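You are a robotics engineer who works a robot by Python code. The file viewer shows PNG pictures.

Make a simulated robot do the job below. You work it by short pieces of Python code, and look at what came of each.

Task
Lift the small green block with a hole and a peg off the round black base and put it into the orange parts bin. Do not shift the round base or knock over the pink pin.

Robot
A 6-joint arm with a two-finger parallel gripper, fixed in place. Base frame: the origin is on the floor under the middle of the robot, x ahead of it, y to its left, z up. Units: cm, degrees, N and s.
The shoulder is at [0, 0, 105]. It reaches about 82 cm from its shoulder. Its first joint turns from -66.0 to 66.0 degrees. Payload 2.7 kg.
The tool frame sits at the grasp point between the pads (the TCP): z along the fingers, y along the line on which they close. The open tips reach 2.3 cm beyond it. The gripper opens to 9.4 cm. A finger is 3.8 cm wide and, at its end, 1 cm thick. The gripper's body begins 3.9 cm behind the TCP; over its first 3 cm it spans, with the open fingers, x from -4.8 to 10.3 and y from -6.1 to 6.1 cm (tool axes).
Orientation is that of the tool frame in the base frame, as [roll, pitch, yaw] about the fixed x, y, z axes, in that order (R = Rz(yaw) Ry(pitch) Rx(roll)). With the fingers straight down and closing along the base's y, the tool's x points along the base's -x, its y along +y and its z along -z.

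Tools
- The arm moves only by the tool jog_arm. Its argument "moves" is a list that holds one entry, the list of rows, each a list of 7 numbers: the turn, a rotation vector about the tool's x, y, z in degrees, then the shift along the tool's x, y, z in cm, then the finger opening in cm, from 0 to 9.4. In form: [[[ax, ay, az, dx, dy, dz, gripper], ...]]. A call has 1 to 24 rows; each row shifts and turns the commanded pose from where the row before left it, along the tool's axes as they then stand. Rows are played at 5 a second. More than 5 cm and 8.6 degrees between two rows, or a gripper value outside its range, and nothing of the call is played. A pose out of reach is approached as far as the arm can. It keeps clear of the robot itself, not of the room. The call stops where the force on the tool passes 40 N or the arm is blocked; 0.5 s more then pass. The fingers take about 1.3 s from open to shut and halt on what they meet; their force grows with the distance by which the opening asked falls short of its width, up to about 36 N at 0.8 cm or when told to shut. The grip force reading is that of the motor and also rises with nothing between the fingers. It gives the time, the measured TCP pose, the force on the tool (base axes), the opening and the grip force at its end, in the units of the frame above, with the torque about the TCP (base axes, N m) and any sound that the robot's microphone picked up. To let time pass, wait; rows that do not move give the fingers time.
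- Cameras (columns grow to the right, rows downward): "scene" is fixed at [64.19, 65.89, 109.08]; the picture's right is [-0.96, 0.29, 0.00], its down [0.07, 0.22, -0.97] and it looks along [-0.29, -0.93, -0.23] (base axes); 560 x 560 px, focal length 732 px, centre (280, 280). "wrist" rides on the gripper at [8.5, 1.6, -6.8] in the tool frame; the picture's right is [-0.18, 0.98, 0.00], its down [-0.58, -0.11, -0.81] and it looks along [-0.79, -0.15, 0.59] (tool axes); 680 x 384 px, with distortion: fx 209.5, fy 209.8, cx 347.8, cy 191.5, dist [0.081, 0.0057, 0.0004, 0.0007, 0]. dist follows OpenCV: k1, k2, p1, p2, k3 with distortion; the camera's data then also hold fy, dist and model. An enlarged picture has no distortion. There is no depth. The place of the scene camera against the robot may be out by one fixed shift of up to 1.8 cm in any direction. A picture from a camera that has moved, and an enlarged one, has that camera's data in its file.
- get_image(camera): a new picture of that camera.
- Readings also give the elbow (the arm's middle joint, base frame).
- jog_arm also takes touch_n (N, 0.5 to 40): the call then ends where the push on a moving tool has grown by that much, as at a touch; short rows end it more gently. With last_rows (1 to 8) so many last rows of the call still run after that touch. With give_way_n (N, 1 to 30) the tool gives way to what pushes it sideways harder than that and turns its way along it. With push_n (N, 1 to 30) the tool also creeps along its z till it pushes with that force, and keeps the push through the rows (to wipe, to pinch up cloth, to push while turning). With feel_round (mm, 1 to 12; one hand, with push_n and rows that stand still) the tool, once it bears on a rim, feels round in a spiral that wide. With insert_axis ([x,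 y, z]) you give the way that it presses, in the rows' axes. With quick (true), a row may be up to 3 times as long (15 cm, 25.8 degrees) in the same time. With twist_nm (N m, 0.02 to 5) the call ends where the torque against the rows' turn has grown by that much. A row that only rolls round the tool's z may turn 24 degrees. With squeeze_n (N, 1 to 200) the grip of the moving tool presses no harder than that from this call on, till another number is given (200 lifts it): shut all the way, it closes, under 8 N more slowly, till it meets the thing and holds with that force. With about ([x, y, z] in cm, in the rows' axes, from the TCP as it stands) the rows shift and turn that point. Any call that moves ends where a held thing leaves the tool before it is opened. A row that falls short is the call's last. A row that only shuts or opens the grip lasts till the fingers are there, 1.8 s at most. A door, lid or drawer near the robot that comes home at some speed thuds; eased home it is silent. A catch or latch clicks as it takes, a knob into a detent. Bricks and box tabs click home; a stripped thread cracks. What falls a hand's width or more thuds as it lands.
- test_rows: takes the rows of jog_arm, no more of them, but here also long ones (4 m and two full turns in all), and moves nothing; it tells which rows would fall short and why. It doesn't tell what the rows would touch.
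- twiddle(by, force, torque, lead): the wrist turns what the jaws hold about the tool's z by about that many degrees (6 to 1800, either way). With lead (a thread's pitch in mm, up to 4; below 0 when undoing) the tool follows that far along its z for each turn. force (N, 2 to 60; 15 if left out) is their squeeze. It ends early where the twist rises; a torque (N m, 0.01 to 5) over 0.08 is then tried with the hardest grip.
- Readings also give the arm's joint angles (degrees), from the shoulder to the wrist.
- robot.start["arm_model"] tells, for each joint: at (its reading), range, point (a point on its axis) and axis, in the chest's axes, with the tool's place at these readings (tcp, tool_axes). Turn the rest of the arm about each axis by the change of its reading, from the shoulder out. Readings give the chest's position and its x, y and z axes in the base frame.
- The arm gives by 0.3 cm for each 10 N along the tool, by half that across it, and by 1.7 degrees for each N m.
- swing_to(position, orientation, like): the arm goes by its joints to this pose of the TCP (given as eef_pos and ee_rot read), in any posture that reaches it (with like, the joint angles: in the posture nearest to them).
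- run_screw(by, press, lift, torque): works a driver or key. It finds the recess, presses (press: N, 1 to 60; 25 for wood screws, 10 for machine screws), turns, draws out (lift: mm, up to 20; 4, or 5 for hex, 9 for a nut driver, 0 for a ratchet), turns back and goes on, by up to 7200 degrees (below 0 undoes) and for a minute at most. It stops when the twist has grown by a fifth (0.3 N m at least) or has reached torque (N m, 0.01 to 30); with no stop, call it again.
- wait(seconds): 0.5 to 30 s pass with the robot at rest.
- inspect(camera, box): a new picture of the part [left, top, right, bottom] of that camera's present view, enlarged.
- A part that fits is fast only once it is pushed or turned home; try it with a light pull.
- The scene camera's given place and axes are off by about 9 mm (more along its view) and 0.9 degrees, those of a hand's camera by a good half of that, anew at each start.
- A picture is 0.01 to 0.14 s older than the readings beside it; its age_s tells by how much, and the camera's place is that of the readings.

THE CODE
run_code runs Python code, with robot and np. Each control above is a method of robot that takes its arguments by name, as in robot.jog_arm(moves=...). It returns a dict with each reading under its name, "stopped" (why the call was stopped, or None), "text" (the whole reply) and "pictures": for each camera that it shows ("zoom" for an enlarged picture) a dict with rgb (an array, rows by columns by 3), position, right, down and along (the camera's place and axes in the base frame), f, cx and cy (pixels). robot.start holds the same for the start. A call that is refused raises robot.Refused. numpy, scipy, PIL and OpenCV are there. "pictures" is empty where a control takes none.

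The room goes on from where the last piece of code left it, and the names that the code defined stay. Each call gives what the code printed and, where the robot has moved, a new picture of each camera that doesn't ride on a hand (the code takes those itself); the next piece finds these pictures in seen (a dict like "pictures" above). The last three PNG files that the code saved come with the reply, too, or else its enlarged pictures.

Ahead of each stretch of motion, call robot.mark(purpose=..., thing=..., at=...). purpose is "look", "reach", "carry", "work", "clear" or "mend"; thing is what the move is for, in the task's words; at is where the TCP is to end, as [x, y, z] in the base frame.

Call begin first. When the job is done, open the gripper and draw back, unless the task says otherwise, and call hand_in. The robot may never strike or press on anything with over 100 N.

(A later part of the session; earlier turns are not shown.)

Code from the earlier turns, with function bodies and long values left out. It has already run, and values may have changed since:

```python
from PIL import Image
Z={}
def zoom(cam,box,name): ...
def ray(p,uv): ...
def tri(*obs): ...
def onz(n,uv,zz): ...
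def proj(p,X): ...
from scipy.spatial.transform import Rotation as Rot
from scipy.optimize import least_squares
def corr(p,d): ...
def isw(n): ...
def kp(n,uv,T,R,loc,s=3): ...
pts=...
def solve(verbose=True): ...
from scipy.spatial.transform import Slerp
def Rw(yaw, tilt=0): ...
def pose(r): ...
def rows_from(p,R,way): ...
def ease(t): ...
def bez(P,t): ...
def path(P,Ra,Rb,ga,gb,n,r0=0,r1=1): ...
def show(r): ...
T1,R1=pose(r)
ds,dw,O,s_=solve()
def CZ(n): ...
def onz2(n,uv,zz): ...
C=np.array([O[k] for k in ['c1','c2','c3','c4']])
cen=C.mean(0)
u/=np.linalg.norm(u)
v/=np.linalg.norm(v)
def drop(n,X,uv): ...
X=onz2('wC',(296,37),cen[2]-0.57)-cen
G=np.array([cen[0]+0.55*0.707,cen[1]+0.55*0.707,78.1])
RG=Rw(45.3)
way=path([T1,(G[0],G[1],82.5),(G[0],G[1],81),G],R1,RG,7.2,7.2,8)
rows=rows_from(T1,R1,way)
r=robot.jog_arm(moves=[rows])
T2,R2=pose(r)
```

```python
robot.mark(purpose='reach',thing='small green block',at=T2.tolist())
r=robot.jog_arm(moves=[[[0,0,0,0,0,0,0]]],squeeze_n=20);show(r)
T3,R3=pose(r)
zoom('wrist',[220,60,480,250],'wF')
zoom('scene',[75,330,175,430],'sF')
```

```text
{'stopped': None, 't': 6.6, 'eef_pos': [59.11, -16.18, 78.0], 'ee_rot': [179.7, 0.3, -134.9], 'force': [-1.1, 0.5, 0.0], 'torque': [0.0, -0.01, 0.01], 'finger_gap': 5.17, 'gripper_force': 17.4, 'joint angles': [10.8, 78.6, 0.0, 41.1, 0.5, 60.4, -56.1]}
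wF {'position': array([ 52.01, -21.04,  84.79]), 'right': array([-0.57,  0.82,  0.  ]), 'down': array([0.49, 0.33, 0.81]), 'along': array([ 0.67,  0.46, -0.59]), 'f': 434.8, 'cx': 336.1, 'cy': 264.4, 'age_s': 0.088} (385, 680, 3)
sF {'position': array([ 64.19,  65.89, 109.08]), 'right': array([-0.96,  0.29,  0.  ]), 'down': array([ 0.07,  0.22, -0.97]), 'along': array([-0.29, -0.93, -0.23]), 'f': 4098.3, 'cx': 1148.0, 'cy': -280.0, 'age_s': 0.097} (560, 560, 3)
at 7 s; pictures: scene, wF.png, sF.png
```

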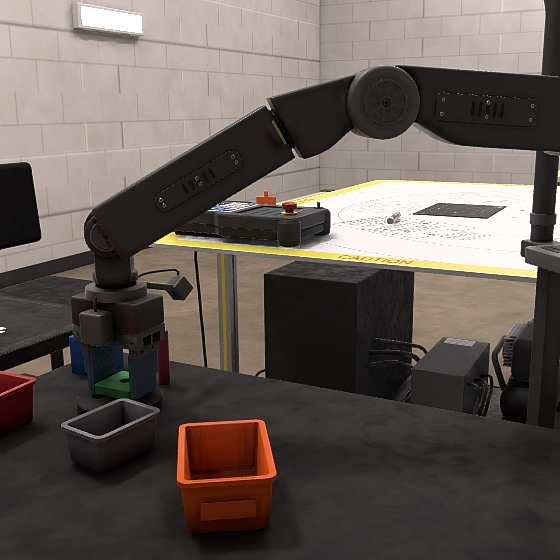

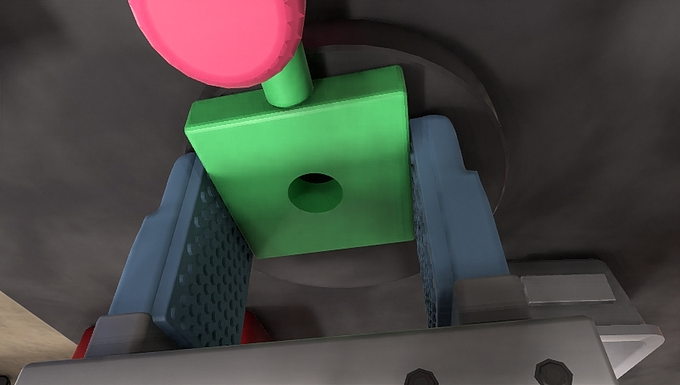

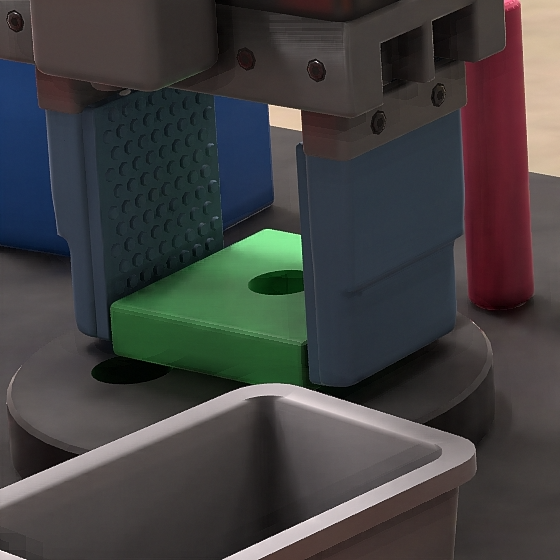

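```python
zr=79.17
E={'s-':[('s5',(485,315)),('s5',(437,125)),('w4',(270,132)),('w4',(550,134)),('wD',(505,160)),('wD',(502,270))],
   's+':[('s5',(76,125)),('s5',(66,345)),('w4',(370,320)),('w4',(140,320))],
   'l-':[('s5',(400,84)),('s5',(110,100)),('w4',(130,305)),('w4',(225,158))],
   'l+':[('s5',(110,366)),('s5',(450,344)),('w4',(560,157)),('w4',(425,302))]}
E['s-']=E['s-'][:4]
PP={k:np.array([onz2(n,uv,zr) for n,uv in v]) for k,v in E.items()}
for k in ['s-','s+']:
    for i in (0,2):
        d=PP[k][i]-PP[k][i+1];print(k,np.degrees(np.arctan2(d[1],d[0]))%180)
a=np.radians(79.2);L=np.array([np.cos(a),np.sin(a),0]);S=np.array([np.sin(a),-np.cos(a),0])
for k in PP: print(k,PP[k]@(S if k[0]=='s' else L))
print('wD inner')
for uv in [(230,236),(490,141),(508,160),(502,275),(485,292),(275,349),(255,335),(215,255)]:
    X=onz2('wD',uv,zr);print(uv,round(X@S,2),round(X@L,2))
for zt in (74.2,74.4):
    print('outer bottom',zt)
    for n,uv in [('wD',(160,133)),('wD',(365,38)),('wD',(400,42)),('w4',(200,60)),('w4',(470,61)),('s2',(130,533)),('s2',(420,515))]:
        X=onz2(n,uv,zt);print(n,uv,round(X@S,2),round(X@L,2))
print('table z: pin foot',drop('s3',O['pintop']+0.66*np.array([0.12,0.99,0]),(503,269)),'cube',drop('z1',O['cubeB'],(164,271)))
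# block in tool frame
blk=R3.T@(np.array([cen[0],cen[1],76.13])-T3);print('block centre in tool',blk)
```

```text
s- 80.43189630409113
s- 79.05328507755277
s+ 78.75851757026133
s+ 79.41598474948594
s- [46.37 46.53 46.45 46.47]
s+ [53.33 53.4  53.39 53.42]
l- [14.16 14.1  14.25 14.01]
l+ [24.51 24.55 24.48 24.65]
wD inner
(230, 236) 52.72 14.2
(490, 141) 46.83 14.12
(508, 160) 46.46 15.52
(502, 275) 46.45 23.64
(485, 292) 46.86 24.77
(275, 349) 53.01 24.75
(255, 335) 53.38 22.71
(215, 255) 53.29 15.09
outer bottom 74.2
wD (160, 133) 52.81 14.53
wD (365, 38) 47.05 14.43
wD (400, 42) 46.27 15.42
w4 (200, 60) 46.69 15.15
w4 (470, 61) 46.67 24.27
s2 (130, 533) 52.88 24.17
s2 (420, 515) 46.9 24.32
outer bottom 74.4
wD (160, 133) 52.82 14.25
wD (365, 38) 47.13 14.15
wD (400, 42) 46.35 15.13
w4 (200, 60) 46.59 14.99
w4 (470, 61) 46.58 24.06
s2 (130, 533) 52.87 24.49
s2 (420, 515) 46.93 24.64
table z: pin foot [ 53.69 -20.    74.17] cube [ 61.16 -25.05  74.28]
block centre in tool [0.5  0.05 1.87]
at 7 s; pictures: none, as the robot has not moved
```

```python
RB=Rw(-10.8,38)
HB=49.72*S+19.34*L+np.array([0,0,84.8])-0.05*RB[:,1]
print(HB,RB[:,0],RB[:,1])
way=path([T3,T3+[0,0,9],T3+[0.5,1.5,13],HB+[0,0,8],HB],R3,RB,0,0,20,0.2,0.95)
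rows=rows_from(T3,R3,way)
loc=[(x,y,z) for x in(-2.1,3.1) for y in(-2.6,2.6) for z in(1.3,2.45)]+[(4.65,0,1.87),(4.5,0,2.4)]+[(x,y,2.3) for x in(-1.9,1.9) for y in(-3.6,3.6)]
camb=[(x,y,z) for x,z in((9,-5.8),(10.3,-7.5),(7.8,-7.3)) for y in(-0.3,1.6,3.5)]
pin=O['pintop']
for (q,Q,g),rw in zip(way,rows):
    Wp=q+np.array(loc)@Q.T;Wc=q+np.array(camb)@Q.T;A=np.r_[Wp,Wc]
    dpin=np.min(np.hypot(np.maximum(np.linalg.norm(A[:,:2]-pin[:2],axis=1)-0.7,0),np.maximum(A[:,2]-pin[2],0)))
    print(q,'low',round(Wp[:,2].min(),1),'cam',round(Wc[:,2].min(),1),'pin',round(dpin,1),'step',round(np.linalg.norm(rw[3:6]),1),round(np.linalg.norm(rw[:3]),1))
print(robot.test_rows(moves=[rows])['text'])
```

```text
[52.45  9.63 84.8 ] [-0.77  0.15 -0.62] [0.19 0.98 0.  ]
[ 59.11 -16.18  78.22] low 75.7 cam 84.0 pin 1.9 step 0.2 0.0
[ 59.11 -16.17  78.88] low 76.4 cam 84.6 pin 1.9 step 0.7 0.0
[ 59.11 -16.14  79.97] low 77.5 cam 85.7 pin 1.9 step 1.1 0.0
[ 59.11 -15.99  81.44] low 79.0 cam 87.2 pin 2.0 step 1.5 0.0
[ 59.06 -15.58  83.23] low 80.7 cam 88.9 pin 2.2 step 1.8 0.7
[ 58.89 -14.64  85.14] low 82.6 cam 90.6 pin 3.3 step 2.1 2.2
[ 58.55 -12.99  86.86] low 84.2 cam 92.0 pin 5.3 step 2.4 3.5
[ 58.03 -10.79  88.17] low 85.3 cam 92.8 pin 7.7 step 2.6 4.7
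[57.4  -8.27 89.07] low 86.0 cam 93.1 pin 9.8 step 2.7 5.6
[56.71 -5.59 89.63] low 86.3 cam 93.0 pin 12.2 step 2.8 6.4
[55.98 -2.88 89.9 ] low 86.3 cam 92.5 pin 14.7 step 2.8 6.8
[55.26 -0.23 89.92] low 86.1 cam 91.8 pin 17.0 step 2.8 7.0
[54.56  2.28 89.71] low 85.6 cam 90.9 pin 19.3 step 2.6 6.8
[53.91  4.56 89.26] low 85.0 cam 89.8 pin 21.4 step 2.4 6.4
[53.35  6.52 88.58] low 84.2 cam 88.6 pin 23.2 step 2.2 5.6
[52.91  8.06 87.68] low 83.2 cam 87.2 pin 24.7 step 1.8 4.7
[52.62  9.06 86.64] low 82.0 cam 85.9 pin 25.5 step 1.5 3.5
[52.49  9.52 85.67] low 81.0 cam 84.8 pin 25.7 step 1.1 2.2
[52.46  9.62 85.02] low 80.4 cam 84.1 pin 25.7 step 0.7 0.7
[52.45  9.63 84.8 ] low 80.1 cam 83.8 pin 25.7 step 0.2 0.0
every row is in reach
at 7 s; pictures: scene
```

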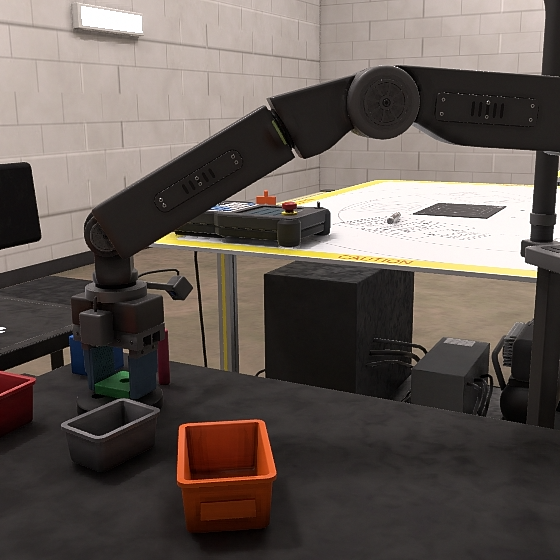

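```python
am=robot.start['arm_model'];idx=[0,1,3,4,5,6]
def fk(q):
    R=np.eye(3);t=np.zeros(3)
    for j,qi in zip(idx,q):
        ax=np.array(am['axis'][j]);pt=np.array(am['point'][j]);Rj=Rot.from_rotvec(ax/np.linalg.norm(ax)*np.radians(qi-am['at'][j])).as_matrix()
        t=t+R@(pt-Rj@pt);R=R@Rj
    return R@np.array(am['tcp'])+t+np.array([0,0,105.]),R@np.array(am['tool_axes']).T
def ik(p,Q,q0):
    f=lambda q:(lambda a:np.r_[a[0]-p,30*Rot.from_matrix(Q.T@a[1]).as_rotvec()])(fk(q))
    return least_squares(f,q0).x
q=np.array(r['joint angles'])[idx];print(fk(q)[0])
for p_,Q,g in way+[(HB-[0,0,d],RB,0) for d in (2,4,5.7)]:
    q=ik(p_,Q,q);print(p_,q.round(0))
```

```text
[ 59.1  -16.09  77.91]
[ 59.11 -16.18  78.22] [ 11.  78.  41.   0.  61. -56.]
[ 59.11 -16.17  78.88] [ 11.  77.  42.   0.  61. -56.]
[ 59.11 -16.14  79.97] [ 11.  76.  43.   0.  61. -56.]
[ 59.11 -15.99  81.44] [ 11.  74.  44.   0.  62. -56.]
[ 59.06 -15.58  83.23] [ 10.  71.  47.   1.  62. -55.]
[ 58.89 -14.64  85.14] [ 10.  67.  51.   1.  61. -53.]
[ 58.55 -12.99  86.86] [  8.  62.  57.   2.  57. -50.]
[ 58.03 -10.79  88.17] [  7.  57.  64.   3.  52. -45.]
[57.4  -8.27 89.07] [  4.  53.  72.   4.  46. -38.]
[56.71 -5.59 89.63] [  1.  49.  79.   4.  39. -31.]
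[55.98 -2.88 89.9 ] [ -2.  46.  85.   2.  31. -21.]
[55.26 -0.23 89.92] [-5. 43. 92. -2. 23. -8.]
[54.56  2.28 89.71] [ -9.  41.  99. -15.  15.  13.]
[53.91  4.56 89.26] [-10.  40. 107. -58.   7.  62.]
[53.35  6.52 88.58] [  -7.   40.  111. -109.    7.  116.]
[52.91  8.06 87.68] [  -9.   42.  111. -123.   11.  135.]
[52.62  9.06 86.64] [ -10.   43.  111. -128.   15.  144.]
[52.49  9.52 85.67] [ -11.   45.  111. -131.   17.  149.]
[52.46  9.62 85.02] [ -11.   46.  111. -132.   18.  151.]
[52.45  9.63 84.8 ] [ -11.   46.  111. -133.   18.  152.]
[52.45  9.63 82.8 ] [ -11.   49.  109. -137.   19.  156.]
[52.45  9.63 80.8 ] [ -11.   52.  108. -140.   21.  159.]
[52.45  9.63 79.1 ] [ -10.   55.  107. -143.   22.  162.]
at 7 s; pictures: none, as the robot has not moved
```

```python
qg=ik(T3,R3,np.array(r['joint angles'])[idx])
q1=ik(T3+[0,0,9],R3,qg);q2=ik(T3+[1.0,1.5,14],Rw(40),q1)
qh=ik(HB,RB,[-11,46,111,47,-18,-28])
q3=ik(HB+[0.5,0,8],RB,qh)
print(qg,q1,q2,q3,qh)
q3[3:]=qh[3:]+[-4,6,4]
def jpath(Qs,n):
    tt=np.linspace(0,1,400);F=[fk(bez(Qs,t)) for t in tt]
    dl=[np.hypot(np.linalg.norm(F[i+1][0]-F[i][0]),0.3*np.degrees(Rot.from_matrix(F[i][1].T@F[i+1][1]).magnitude())) for i in range(399)]
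    sl=np.r_[0,np.cumsum(dl)];out=[]
    for i in range(1,n+1):
        q=bez(Qs,np.interp(ease(i/n)*sl[-1],sl,tt));out.append((q,*fk(q)))
    return out
JP=jpath([qg,q1,q2,q3,qh],21)
way=[(p_,Q,0) for q,p_,Q in JP];rows=rows_from(T3,R3,way)
for (q,p_,Q),rw in zip(JP,rows):
    Wp=p_+np.array(loc)@Q.T;Wc=p_+np.array(camb)@Q.T;A=np.r_[Wp,Wc]
    dpin=np.min(np.hypot(np.maximum(np.linalg.norm(A[:,:2]-pin[:2],axis=1)-0.7,0),np.maximum(A[:,2]-pin[2],0)))
    print(p_,q.round(0),'low',round(Wp[:,2].min(),1),'cam',round(Wc[:,2].min(),1),'pin',round(dpin,1),'step',round(np.linalg.norm(rw[3:6]),1),round(np.linalg.norm(rw[:3]),1))
print(robot.test_rows(moves=[rows])['text'])
```

```text
[ 10.88  78.57  41.     0.48  60.51 -56.22] [ 10.88  67.8   45.82   0.46  66.46 -56.16] [  9.22  65.29  41.61   0.    73.09 -49.22] [ -11.34   36.64   96.58  128.38  -17.21 -111.9 ] [-14.26  47.1   94.69 100.66 -15.39 -80.83]
[ 59.13 -16.18  78.3 ] [ 11.  78.  41.   0.  61. -56.] low 75.8 cam 84.0 pin 1.9 step 0.3 0.0
[ 59.2  -16.18  79.17] [ 11.  77.  42.   0.  61. -56.] low 76.7 cam 84.9 pin 2.0 step 0.9 0.0
[ 59.33 -16.09  80.61] [ 11.  75.  42.   1.  62. -56.] low 78.1 cam 86.3 pin 2.1 step 1.4 0.2
[ 59.58 -15.63  82.5 ] [ 11.  73.  43.   1.  63. -56.] low 80.0 cam 88.1 pin 2.6 step 2.0 0.9
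[ 60.06 -14.38  84.42] [ 10.  70.  45.   4.  63. -56.] low 81.7 cam 89.6 pin 3.9 step 2.3 2.4
[ 60.71 -12.33  85.92] [  9.  68.  47.   7.  61. -56.] low 82.9 cam 90.5 pin 6.3 step 2.6 4.1
[61.42 -9.77 87.06] [  8.  65.  50.  12.  58. -57.] low 83.7 cam 90.7 pin 9.2 step 2.9 5.2
[62.1  -6.91 88.03] [  6.  63.  53.  18.  54. -58.] low 84.3 cam 90.6 pin 11.1 step 3.1 5.9
[62.7  -3.84 88.94] [  4.  60.  57.  25.  49. -59.] low 84.9 cam 90.4 pin 12.7 step 3.3 6.5
[63.16 -0.7  89.84] [  3.  58.  61.  33.  43. -61.] low 85.5 cam 90.1 pin 14.7 step 3.3 7.0
[63.39  2.4  90.72] [  1.  55.  65.  41.  36. -63.] low 86.1 cam 89.8 pin 17.5 step 3.2 7.6
[63.21  5.27 91.44] [ -2.  52.  71.  52.  28. -65.] low 86.6 cam 89.5 pin 20.9 step 3.0 8.5
[62.33  7.56 91.68] [ -5.  50.  77.  63.  18. -69.] low 86.8 cam 89.0 pin 24.6 step 2.5 9.5
[60.65  8.86 91.16] [ -7.  47.  83.  75.   8. -72.] low 86.3 cam 88.4 pin 27.8 step 2.2 9.3
[58.65  9.36 90.14] [ -9.  46.  87.  84.   0. -75.] low 85.3 cam 87.6 pin 27.3 step 2.3 7.7
[56.73  9.51 88.98] [-11.  45.  91.  90.  -5. -77.] low 84.1 cam 86.8 pin 26.7 step 2.3 6.1
[55.07  9.55 87.82] [-12.  45.  93.  95. -10. -78.] low 83.0 cam 86.1 pin 26.4 step 2.0 4.7
[53.79  9.56 86.72] [-13.  45.  94.  98. -13. -79.] low 82.0 cam 85.3 pin 26.1 step 1.7 3.5
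[52.96  9.58 85.75] [-14.  46.  95. 100. -14. -80.] low 81.1 cam 84.6 pin 25.8 step 1.3 2.3
[52.56  9.61 85.06] [-14.  47.  95. 101. -15. -81.] low 80.4 cam 84.0 pin 25.7 step 0.8 1.2
[52.45  9.63 84.8 ] [-14.  47.  95. 101. -15. -81.] low 80.1 cam 83.8 pin 25.7 step 0.3 0.4
every row is in reach
at 7 s; pictures: scene
```

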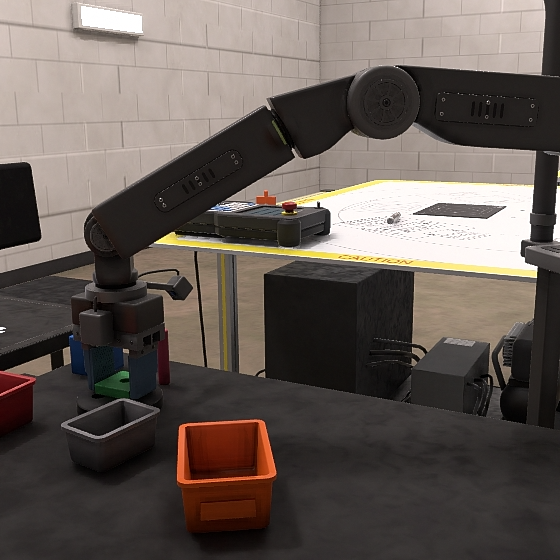

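```python
rng=np.random.default_rng(0);lim=np.array(am['range'])[idx]
def jac(q):
    p,Q=fk(q);J=[]
    for i in range(6):
        d=np.zeros(6);d[i]=0.01;p2,Q2=fk(q+d);J.append(np.r_[(p2-p)/30,Rot.from_matrix(Q2@Q.T).as_rotvec()]/np.radians(0.01))
    J=np.array(J).T;return np.linalg.svd(J)[1][-1]*np.sign(np.linalg.det(J))
def sols(p,Q,N=40):
    out=[]
    for _ in range(N):
        q=ik(p,Q,[rng.uniform(-20,0),50,100,rng.uniform(-160,160),rng.uniform(-40,40),rng.uniform(-160,160)]);q=(q+180)%360-180
        if np.linalg.norm(fk(q)[0]-p)<1e-3 and q[2]>0 and not any(np.abs(q-o).max()<1 for o in out): out.append(q)
    return out
print('grasp',jac(qg))
for tilt in (38,33):
    for dz in (0,-5.7):
        print(tilt,dz)
        for q in sols(HB+[0,0,dz],Rw(-10.8,tilt),25): print('  ',q.round(0),round(jac(q),3))
print('other way round')
for tilt in (30,35):
    for dz in (0,-5.7):
        q=ik(HB+[0.4,0,dz],Rw(169.2,tilt),[-12,80,30,0,100,-160]);print(tilt,dz,q.round(0),round(jac(q),3),np.linalg.norm(fk(q)[0]-HB-[0.4,0,dz]).round(2))
```

```text
grasp 0.19244495591155386
38 0
   [ -11.   46.  111. -133.   18.  152.] 0.155
   [-14.  47.  95. 101. -15. -81.] -0.117
38 -5.7
   [ -10.   55.  107. -143.   22.  162.] 0.193
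   [-16.  56.  92.  83. -16. -60.] -0.112
33 0
   [ -12.   46.  110. -117.   14.  137.] 0.11
   [ -11.   47.   94.  124.  -14. -106.] -0.13
33 -5.7
   [-13.  55.  90. 107. -13. -88.] -0.108
   [ -10.   54.  106. -134.   16.  153.] 0.142
other way round
30 0 [ -12.   74.   39.   11.   94. -159.] 0.196 0.0
30 -5.7 [ -12.   82.   34.   11.   92. -160.] 0.161 0.0
35 0 [ -11.   80.   29.   13.  104. -158.] 0.133 0.0
35 -5.7 [ -11.   91.   18.   13.  104. -158.] 0.062 0.0
at 7 s; pictures: none, as the robot has not moved
```

```python
qh=ik(HB,RB,[-11,46,111,-133,18,152])
n=24
base=path([T3,T3+[0,0,9],T3+[0.5,1.5,13],HB+[0,0,8],HB],R3,RB,0,0,n)
q=qg.copy();JP=[]
for i,(p_,_,_) in enumerate(base):
    t=(i+1)/n;k=ease(np.clip((t-0.17)/(0.97-0.17),0,1))
    roll=qg[3]+(qh[3]-qg[3])*k**1.35
    bend=qh[4]+(qg[4]-qh[4])*(1-k)**2.6
    Qref=Slerp([0,1],Rot.from_matrix([R3,RB]))(k).as_matrix()
    def f(x):
        qq=np.r_[x[:3],roll,bend,x[3]];a=fk(qq)
        return np.r_[10*(a[0]-p_),Rot.from_matrix(Qref.T@a[1]).as_rotvec()[2]*30]
    x=least_squares(f,np.r_[q[:3],q[5]]).x;q=np.r_[x[:3],roll,bend,x[3]];JP.append((q,p_,fk(q)[1],Qref))
way=[(p_,Q,0) for q,p_,Q,_ in JP];way[-1]=(HB,RB,0);rows=rows_from(T3,R3,way)
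for (q,p_,Q,Qref),rw in zip(JP,rows):
    Wp=p_+np.array(loc)@Q.T;Wc=p_+np.array(camb)@Q.T;A=np.r_[Wp,Wc]
    dpin=np.min(np.hypot(np.maximum(np.linalg.norm(A[:,:2]-pin[:2],axis=1)-0.7,0),np.maximum(A[:,2]-pin[2],0)))
    print(p_.round(1),q.round(0),'J',round(jac(q),2),'dev',np.degrees(Rot.from_matrix(Qref.T@Q).as_rotvec()).round(0),'low',round(Wp[:,2].min(),1),'cam',round(Wc[:,2].min(),1),'pin',round(dpin,1),'step',round(np.linalg.norm(rw[3:6]),1),round(np.linalg.norm(rw[:3]),1))
print(robot.test_rows(moves=[rows])['text'])
```

```text
[ 59.1 -16.2  78.2] [ 11.  78.  41.   0.  61. -56.] J 0.19 dev [ 0. -0. -0.] low 75.7 cam 83.9 pin 1.9 step 0.2 0.0
[ 59.1 -16.2  78.6] [ 11.  78.  42.   0.  61. -56.] J 0.2 dev [ 0. -0. -0.] low 76.1 cam 84.4 pin 1.9 step 0.5 0.1
[ 59.1 -16.2  79.4] [ 11.  76.  43.   0.  61. -56.] J 0.2 dev [ 0. -0.  0.] low 76.9 cam 85.1 pin 1.9 step 0.8 0.2
[ 59.1 -16.1  80.4] [ 11.  75.  44.   0.  61. -56.] J 0.21 dev [ 0. -0.  0.] low 77.9 cam 86.1 pin 1.9 step 1.0 0.3
[ 59.1 -16.   81.7] [ 11.  72.  47.   0.  60. -56.] J 0.22 dev [ 1. -0. -0.] low 79.2 cam 87.3 pin 2.0 step 1.3 0.7
[ 59.1 -15.6  83.2] [ 10.  69.  50.  -0.  58. -54.] J 0.24 dev [ 2. -0. -0.] low 80.6 cam 88.7 pin 2.2 step 1.6 1.8
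[ 58.9 -14.8  84.8] [  9.  65.  56.  -2.  55. -50.] J 0.27 dev [4. 1. 0.] low 82.1 cam 90.1 pin 3.0 step 1.8 3.0
[ 58.7 -13.6  86.3] [  7.  61.  62.  -5.  50. -44.] J 0.29 dev [ 6.  2. -0.] low 83.5 cam 91.4 pin 4.5 step 2.0 4.0
[ 58.3 -11.9  87.6] [  5.  57.  69. -10.  46. -35.] J 0.31 dev [9. 4. 0.] low 84.5 cam 92.3 pin 6.4 step 2.1 4.9
[ 57.8 -10.   88.5] [  2.  53.  76. -16.  41. -23.] J 0.3 dev [12.  5. -0.] low 85.2 cam 92.7 pin 8.5 step 2.2 5.6
[57.3 -7.8 89.2] [ -1.  50.  83. -24.  36.  -9.] J 0.27 dev [15.  5. -0.] low 85.7 cam 92.6 pin 10.3 step 2.3 6.1
[56.7 -5.6 89.6] [ -3.  47.  89. -34.  31.   7.] J 0.23 dev [18.  4.  0.] low 85.9 cam 92.2 pin 12.2 step 2.4 6.4
[56.1 -3.3 89.9] [ -6.  45.  95. -44.  27.  25.] J 0.19 dev [19.  3.  0.] low 85.9 cam 91.5 pin 14.2 step 2.4 6.4
[55.5 -1.1 89.9] [ -8.  43. 100. -56.  24.  44.] J 0.16 dev [18.  1.  0.] low 85.8 cam 90.7 pin 16.2 step 2.3 6.3
[54.9  1.1 89.8] [ -9.  42. 104. -68.  22.  62.] J 0.14 dev [17. -1. -0.] low 85.6 cam 89.9 pin 18.1 step 2.2 6.0
[54.3  3.1 89.6] [-10.  41. 107. -80.  20.  80.] J 0.13 dev [15. -2. -0.] low 85.3 cam 89.1 pin 19.8 step 2.1 5.7
[53.8  4.9 89.2] [-11.  41. 109. -91.  19.  97.] J 0.13 dev [12. -3. -0.] low 84.8 cam 88.3 pin 21.5 step 2.0 5.2
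[53.4  6.5 88.6] [ -12.   41.  111. -102.   19.  112.] J 0.13 dev [ 9. -3. -0.] low 84.1 cam 87.5 pin 23.0 step 1.8 4.6
[53.   7.8 87.8] [ -12.   42.  112. -112.   18.  125.] J 0.14 dev [ 6. -3.  0.] low 83.3 cam 86.7 pin 24.3 step 1.6 3.9
[52.7  8.8 87. ] [ -12.   43.  112. -120.   18.  136.] J 0.14 dev [ 4. -2.  0.] low 82.4 cam 85.9 pin 25.2 step 1.3 3.2
[52.5  9.4 86.1] [ -12.   44.  111. -127.   18.  144.] J 0.15 dev [ 2. -1.  0.] low 81.5 cam 85.0 pin 25.6 step 1.0 2.3
[52.5  9.6 85.4] [ -11.   45.  111. -131.   18.  149.] J 0.15 dev [ 0. -1.  0.] low 80.7 cam 84.4 pin 25.7 step 0.8 1.5
[52.5  9.6 85. ] [ -11.   46.  111. -133.   18.  152.] J 0.16 dev [-0. -0.  0.] low 80.3 cam 84.0 pin 25.7 step 0.5 0.6
[52.5  9.6 84.8] [ -11.   46.  111. -133.   18.  152.] J 0.16 dev [0. 0. 0.] low 80.1 cam 83.8 pin 25.7 step 0.2 0.1
every row is in reach
at 7 s; pictures: scene
```

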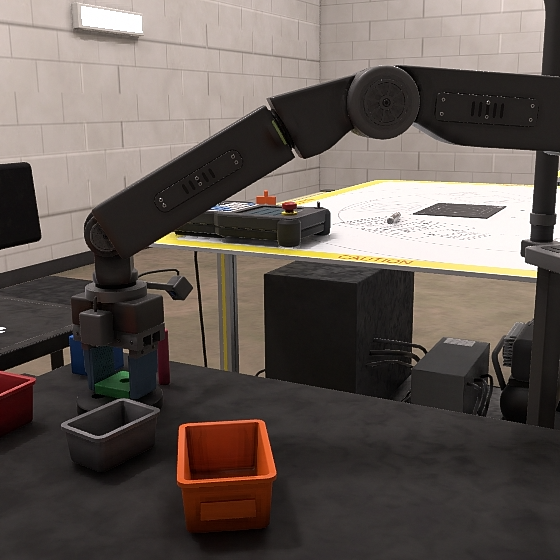

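```python
robot.mark(purpose='carry',thing='small green block',at=HB.tolist())
r=robot.jog_arm(moves=[rows]);show(r);print(HB,Rot.from_matrix(RB).as_euler('xyz',degrees=True))
T4,R4=pose(r)
w=robot.get_image(camera='wrist')['pictures']['wrist'];Image.fromarray(w['rgb']).save('wG0.png')
zoom('wrist',[200,0,480,200],'wG')
zoom('scene',[150,360,310,520],'sG')
```

```text
{'stopped': None, 't': 11.7, 'eef_pos': [52.4, 9.72, 84.84], 'ee_rot': [-179.7, 38.4, 169.5], 'force': [-0.5, -0.1, 0.0], 'torque': [-0.01, -0.01, 0.0], 'finger_gap': 5.17, 'gripper_force': 18.0, 'joint angles': [-11.1, 46.0, 0.0, 110.8, -133.5, 18.7, 152.3]}
[52.45  9.63 84.8 ] [180.   38.  169.2]
wG {'position': array([42.02, 13.15, 84.94]), 'right': array([0.32, 0.94, 0.11]), 'down': array([-0.06, -0.09,  0.99]), 'along': array([ 0.94, -0.33,  0.03]), 'f': 427.6, 'cx': 354.7, 'cy': 367.4, 'age_s': 0.099} (385, 680, 3)
sG {'position': array([ 64.19,  65.89, 109.08]), 'right': array([-0.96,  0.29,  0.  ]), 'down': array([ 0.07,  0.22, -0.97]), 'along': array([-0.29, -0.93, -0.23]), 'f': 2561.4, 'cx': 455.0, 'cy': -280.0, 'age_s': 0.108} (560, 560, 3)
at 12 s; pictures: scene, wG0.png, wG.png, sG.png
```

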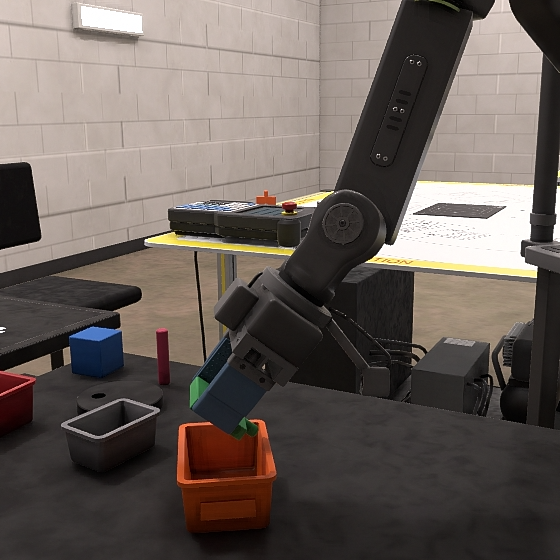

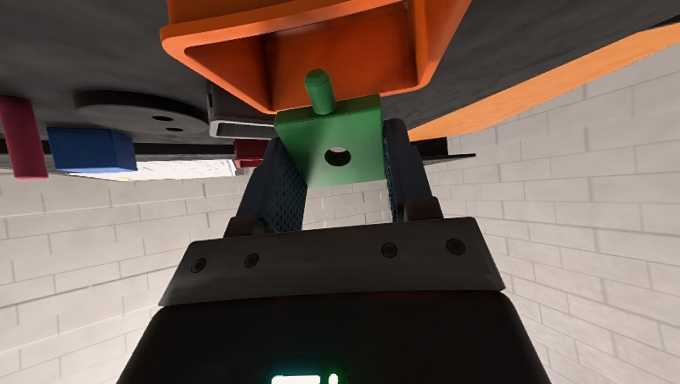

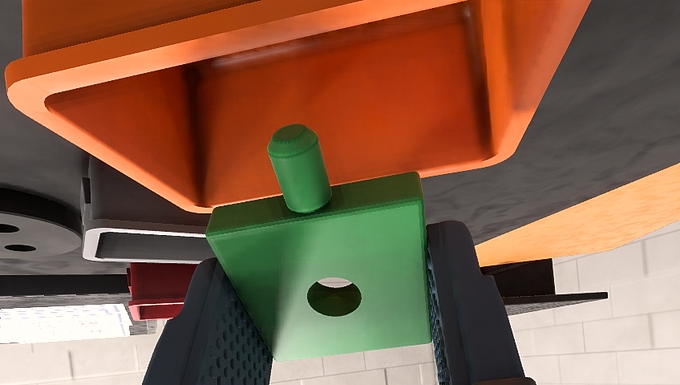

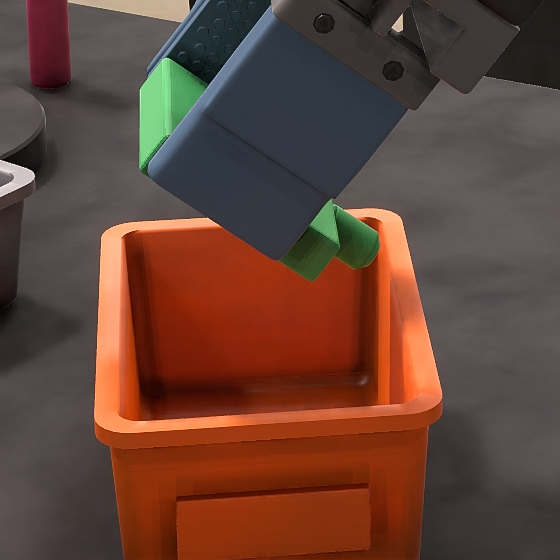

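```python
def onL(n,uv,l):
    o,d=ray(CZ(n),uv);return o+d*(l-o@L)/(d@L)
print('TCP S,L',T4@S,T4@L)
l0=T4@L
for nm,uv,l in [('peg extreme',(380,245),l0),('peg low',(360,269),l0),('corner far',(139,92),l0-2.58),('corner near',(139,168),l0+2.58)]:
    X=onL('sG',uv,l);print(nm,round(X@S,2),round(X[2],2))
for nm,lo in [('peg tip',(4.65,0.05,1.87)),('far corner',(-2.08,-2.58,2.44)),('near corner',(-2.08,2.58,2.44))]:
    X=T4+R4@np.array(lo);print(nm,round(X@S,2),round(X[2],2),proj(CZ('sG'),X),proj(CZ('wG'),X))
print('rim in wrist view')
for uv in [(70,91),(250,48),(440,6),(48,110),(170,191),(485,166),(420,174),(505,140),(560,20)]:
    X=onz2('wG',uv,zr);print(uv,round(X@S,2),round(X@L,2))
print('rim in scene')
for uv in [(121,250),(120,405),(392,250),(416,385)]:
    X=onz2('sG',uv,zr);print(uv,round(X@S,2),round(X@L,2))
```

```text
TCP S,L 49.65050556041004 19.36661296137482
peg extreme 46.88 80.76
peg low 47.4 80.15
corner far 52.73 84.16
corner near 52.69 84.29
peg tip 47.17 80.49 [368.84 256.38] [300.39 127.92]
far corner 52.8 84.23 [136.04  89.47] [282.13 337.92]
near corner 52.79 84.21 [134.91 171.33] [436.   318.76]
rim in wrist view
(70, 91) 46.71 14.91
(250, 48) 46.63 18.73
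(440, 6) 46.62 22.22
(48, 110) 47.1 14.03
(170, 191) 51.84 13.95
(485, 166) 54.11 24.2
(420, 174) 53.86 21.99
(505, 140) 52.37 24.5
(560, 20) 47.61 24.53
rim in scene
(121, 250) 53.42 15.28
(120, 405) 53.34 23.69
(392, 250) 46.34 16.3
(416, 385) 46.43 23.69
at 12 s; pictures: none, as the robot has not moved
```

```python
steps=[0.25,0.45,0.5,0.5,0.5,0.5,0.5,0.5,0.5,0.4,0.3,0.25,0.18,0.14,0.12,0.1,0.1,0.1,0.1]
dz=np.cumsum(steps);print(dz[-1])
way=[(T4+0.1*S*min(1,(i+1)/3)-0.05*L*min(1,(i+1)/3)-np.array([0,0,d]),R4,0) for i,d in enumerate(dz)]
rows=rows_from(T4,R4,way)
robot.mark(purpose='carry',thing='small green block',at=(T4+0.1*S-[0,0,5.7]).tolist())
r=robot.jog_arm(moves=[rows],touch_n=3);show(r)
T5,R5=pose(r)
w=robot.get_image(camera='wrist')['pictures']['wrist'];Image.fromarray(w['rgb']).save('wH0.png')
zoom('scene',[150,380,310,540],'sH')
```

```text
5.989999999999998
{'stopped': "stopped in row 15: the force on the tool changed by as much as was asked; the commanded pose now lies on the row's line, as far along as the tool got", 't': 15.3, 'eef_pos': [52.53, 9.74, 79.31], 'ee_rot': [-179.7, 38.3, 169.5], 'force': [-0.1, 0.3, -0.9], 'torque': [-0.01, 0.03, -0.01], 'finger_gap': 5.17, 'gripper_force': 17.2, 'joint angles': [-10.4, 54.5, 0.0, 106.8, -142.6, 21.8, 161.3]}
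sH {'position': array([ 64.19,  65.89, 109.08]), 'right': array([-0.96,  0.29,  0.  ]), 'down': array([ 0.07,  0.22, -0.97]), 'along': array([-0.29, -0.93, -0.23]), 'f': 2561.4, 'cx': 455.0, 'cy': -350.0, 'age_s': 0.105} (560, 560, 3)
at 15 s; pictures: scene, wH0.png, sH.png
```

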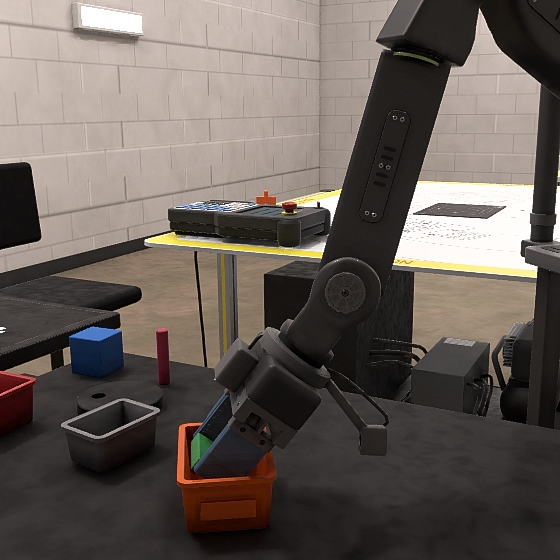

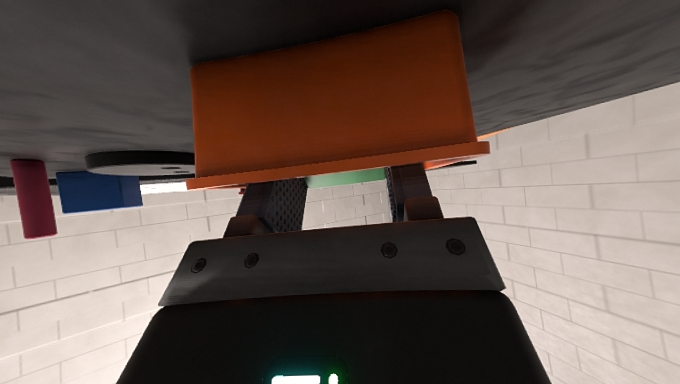

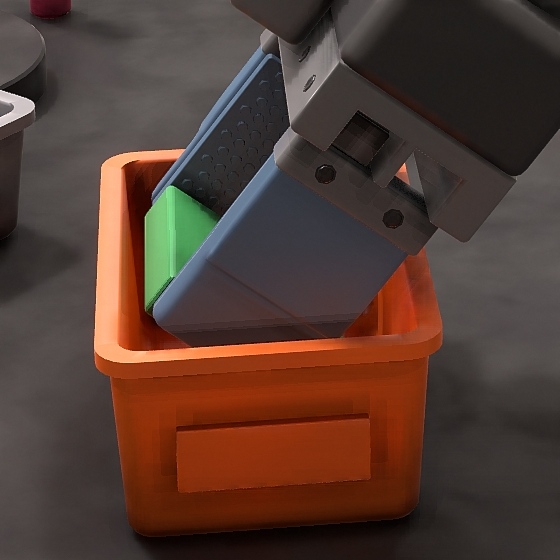

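```python
robot.mark(purpose='clear',thing='small green block',at=T5.tolist())
r=robot.jog_arm(moves=[[[0,0,0,0,0,0,6.3]]]);show(r)
T6,R6=pose(r)
zoom('scene',[150,380,310,540],'sI')
```

```text
{'stopped': None, 't': 16.0, 'eef_pos': [52.38, 9.62, 79.32], 'ee_rot': [-179.7, 38.3, 169.5], 'force': [-0.8, -0.6, 0.3], 'torque': [0.0, -0.01, -0.01], 'finger_gap': 6.26, 'gripper_force': 0.0, 'joint angles': [-10.5, 54.4, 0.0, 107.0, -142.7, 21.9, 161.5]}
sI {'position': array([ 64.19,  65.89, 109.08]), 'right': array([-0.96,  0.29,  0.  ]), 'down': array([ 0.07,  0.22, -0.97]), 'along': array([-0.29, -0.93, -0.23]), 'f': 2561.4, 'cx': 455.0, 'cy': -350.0, 'age_s': 0.085} (560, 560, 3)
at 16 s; pictures: scene, sI.png
```

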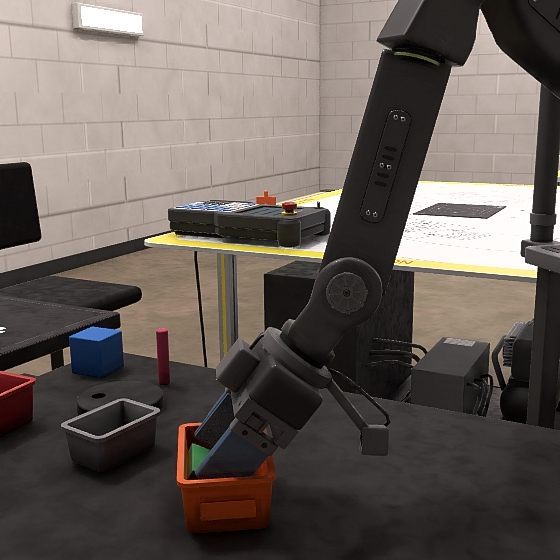

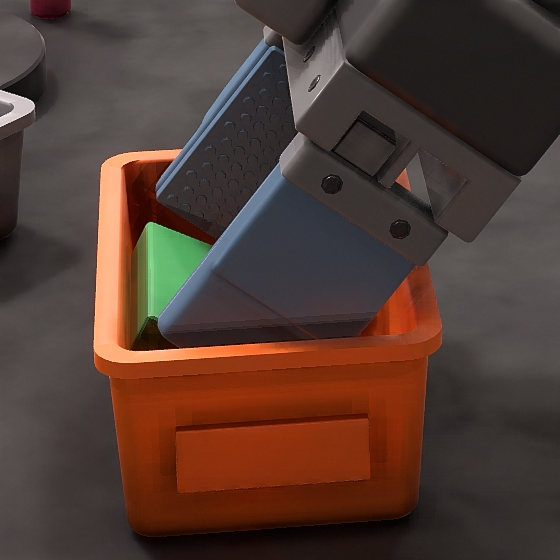

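```python
E_=T6-3.5*S+np.array([0,0,14.])
way=path([T6,T6-0.7*S+[0,0,5],T6-2*S+[0,0,10],E_],R6,R6,6.3,6.3,10)
way=[(p_,Q,6.3 if p_[2]<T6[2]+6.5 else 9.4) for p_,Q,g in way]
rows=rows_from(T6,R6,way)
print(robot.test_rows(moves=[rows])['text'])
robot.mark(purpose='clear',thing='small green block',at=E_.tolist())
r=robot.jog_arm(moves=[rows]);show(r)
w=robot.get_image(camera='wrist')['pictures']['wrist'];Image.fromarray(w['rgb']).save('wJ0.png')
zoom('scene',[160,400,300,540],'sJ')
zoom('scene',[60,310,200,450],'sK')
```

```text
every row is in reach
{'stopped': None, 't': 18.5, 'eef_pos': [49.09, 10.07, 93.43], 'ee_rot': [-179.9, 37.9, 169.5], 'force': [-1.1, -0.2, 0.2], 'torque': [-0.01, 0.02, -0.04], 'finger_gap': 9.35, 'gripper_force': 0.0, 'joint angles': [-15.1, 30.0, 0.0, 120.8, -109.7, 16.5, 131.3]}
sJ {'position': array([ 64.19,  65.89, 109.08]), 'right': array([-0.96,  0.29,  0.  ]), 'down': array([ 0.07,  0.22, -0.97]), 'along': array([-0.29, -0.93, -0.23]), 'f': 2927.4, 'cx': 480.0, 'cy': -480.0, 'age_s': 0.095} (560, 560, 3)
sK {'position': array([ 64.19,  65.89, 109.08]), 'right': array([-0.96,  0.29,  0.  ]), 'down': array([ 0.07,  0.22, -0.97]), 'along': array([-0.29, -0.93, -0.23]), 'f': 2927.4, 'cx': 880.0, 'cy': -120.0, 'age_s': 0.095} (560, 560, 3)
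at 18 s; pictures: scene, wJ0.png, sJ.png, sK.png
```

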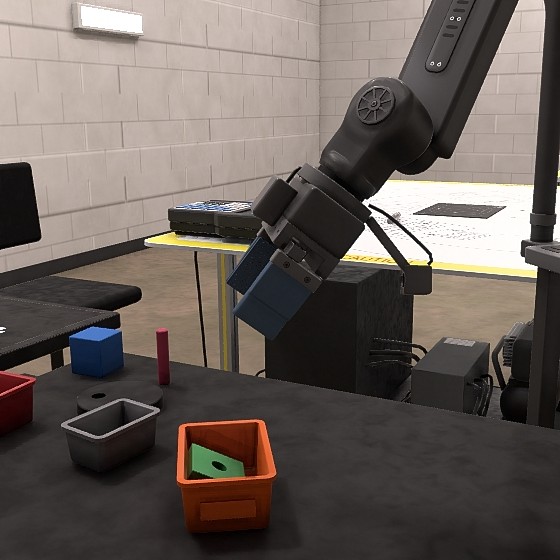

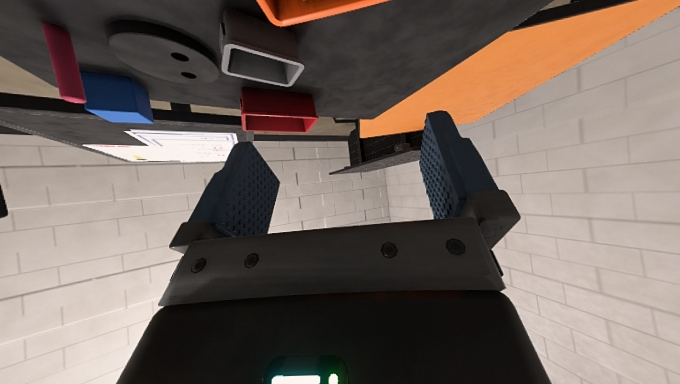

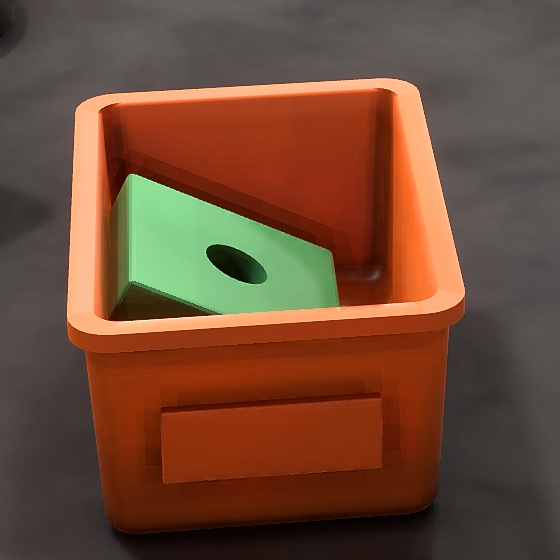

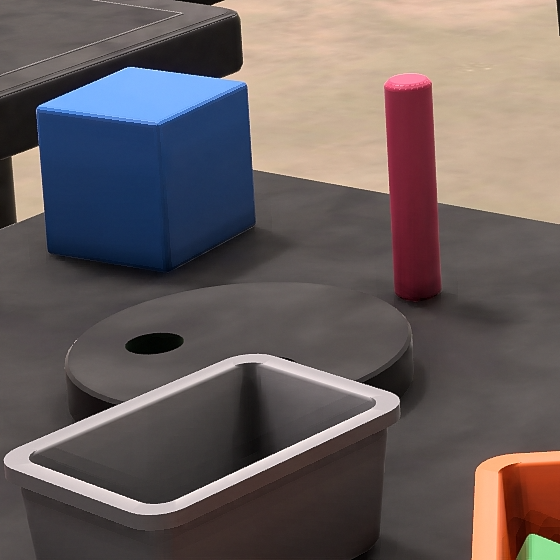

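Request:
hand_in()

```text
Handed in.
```

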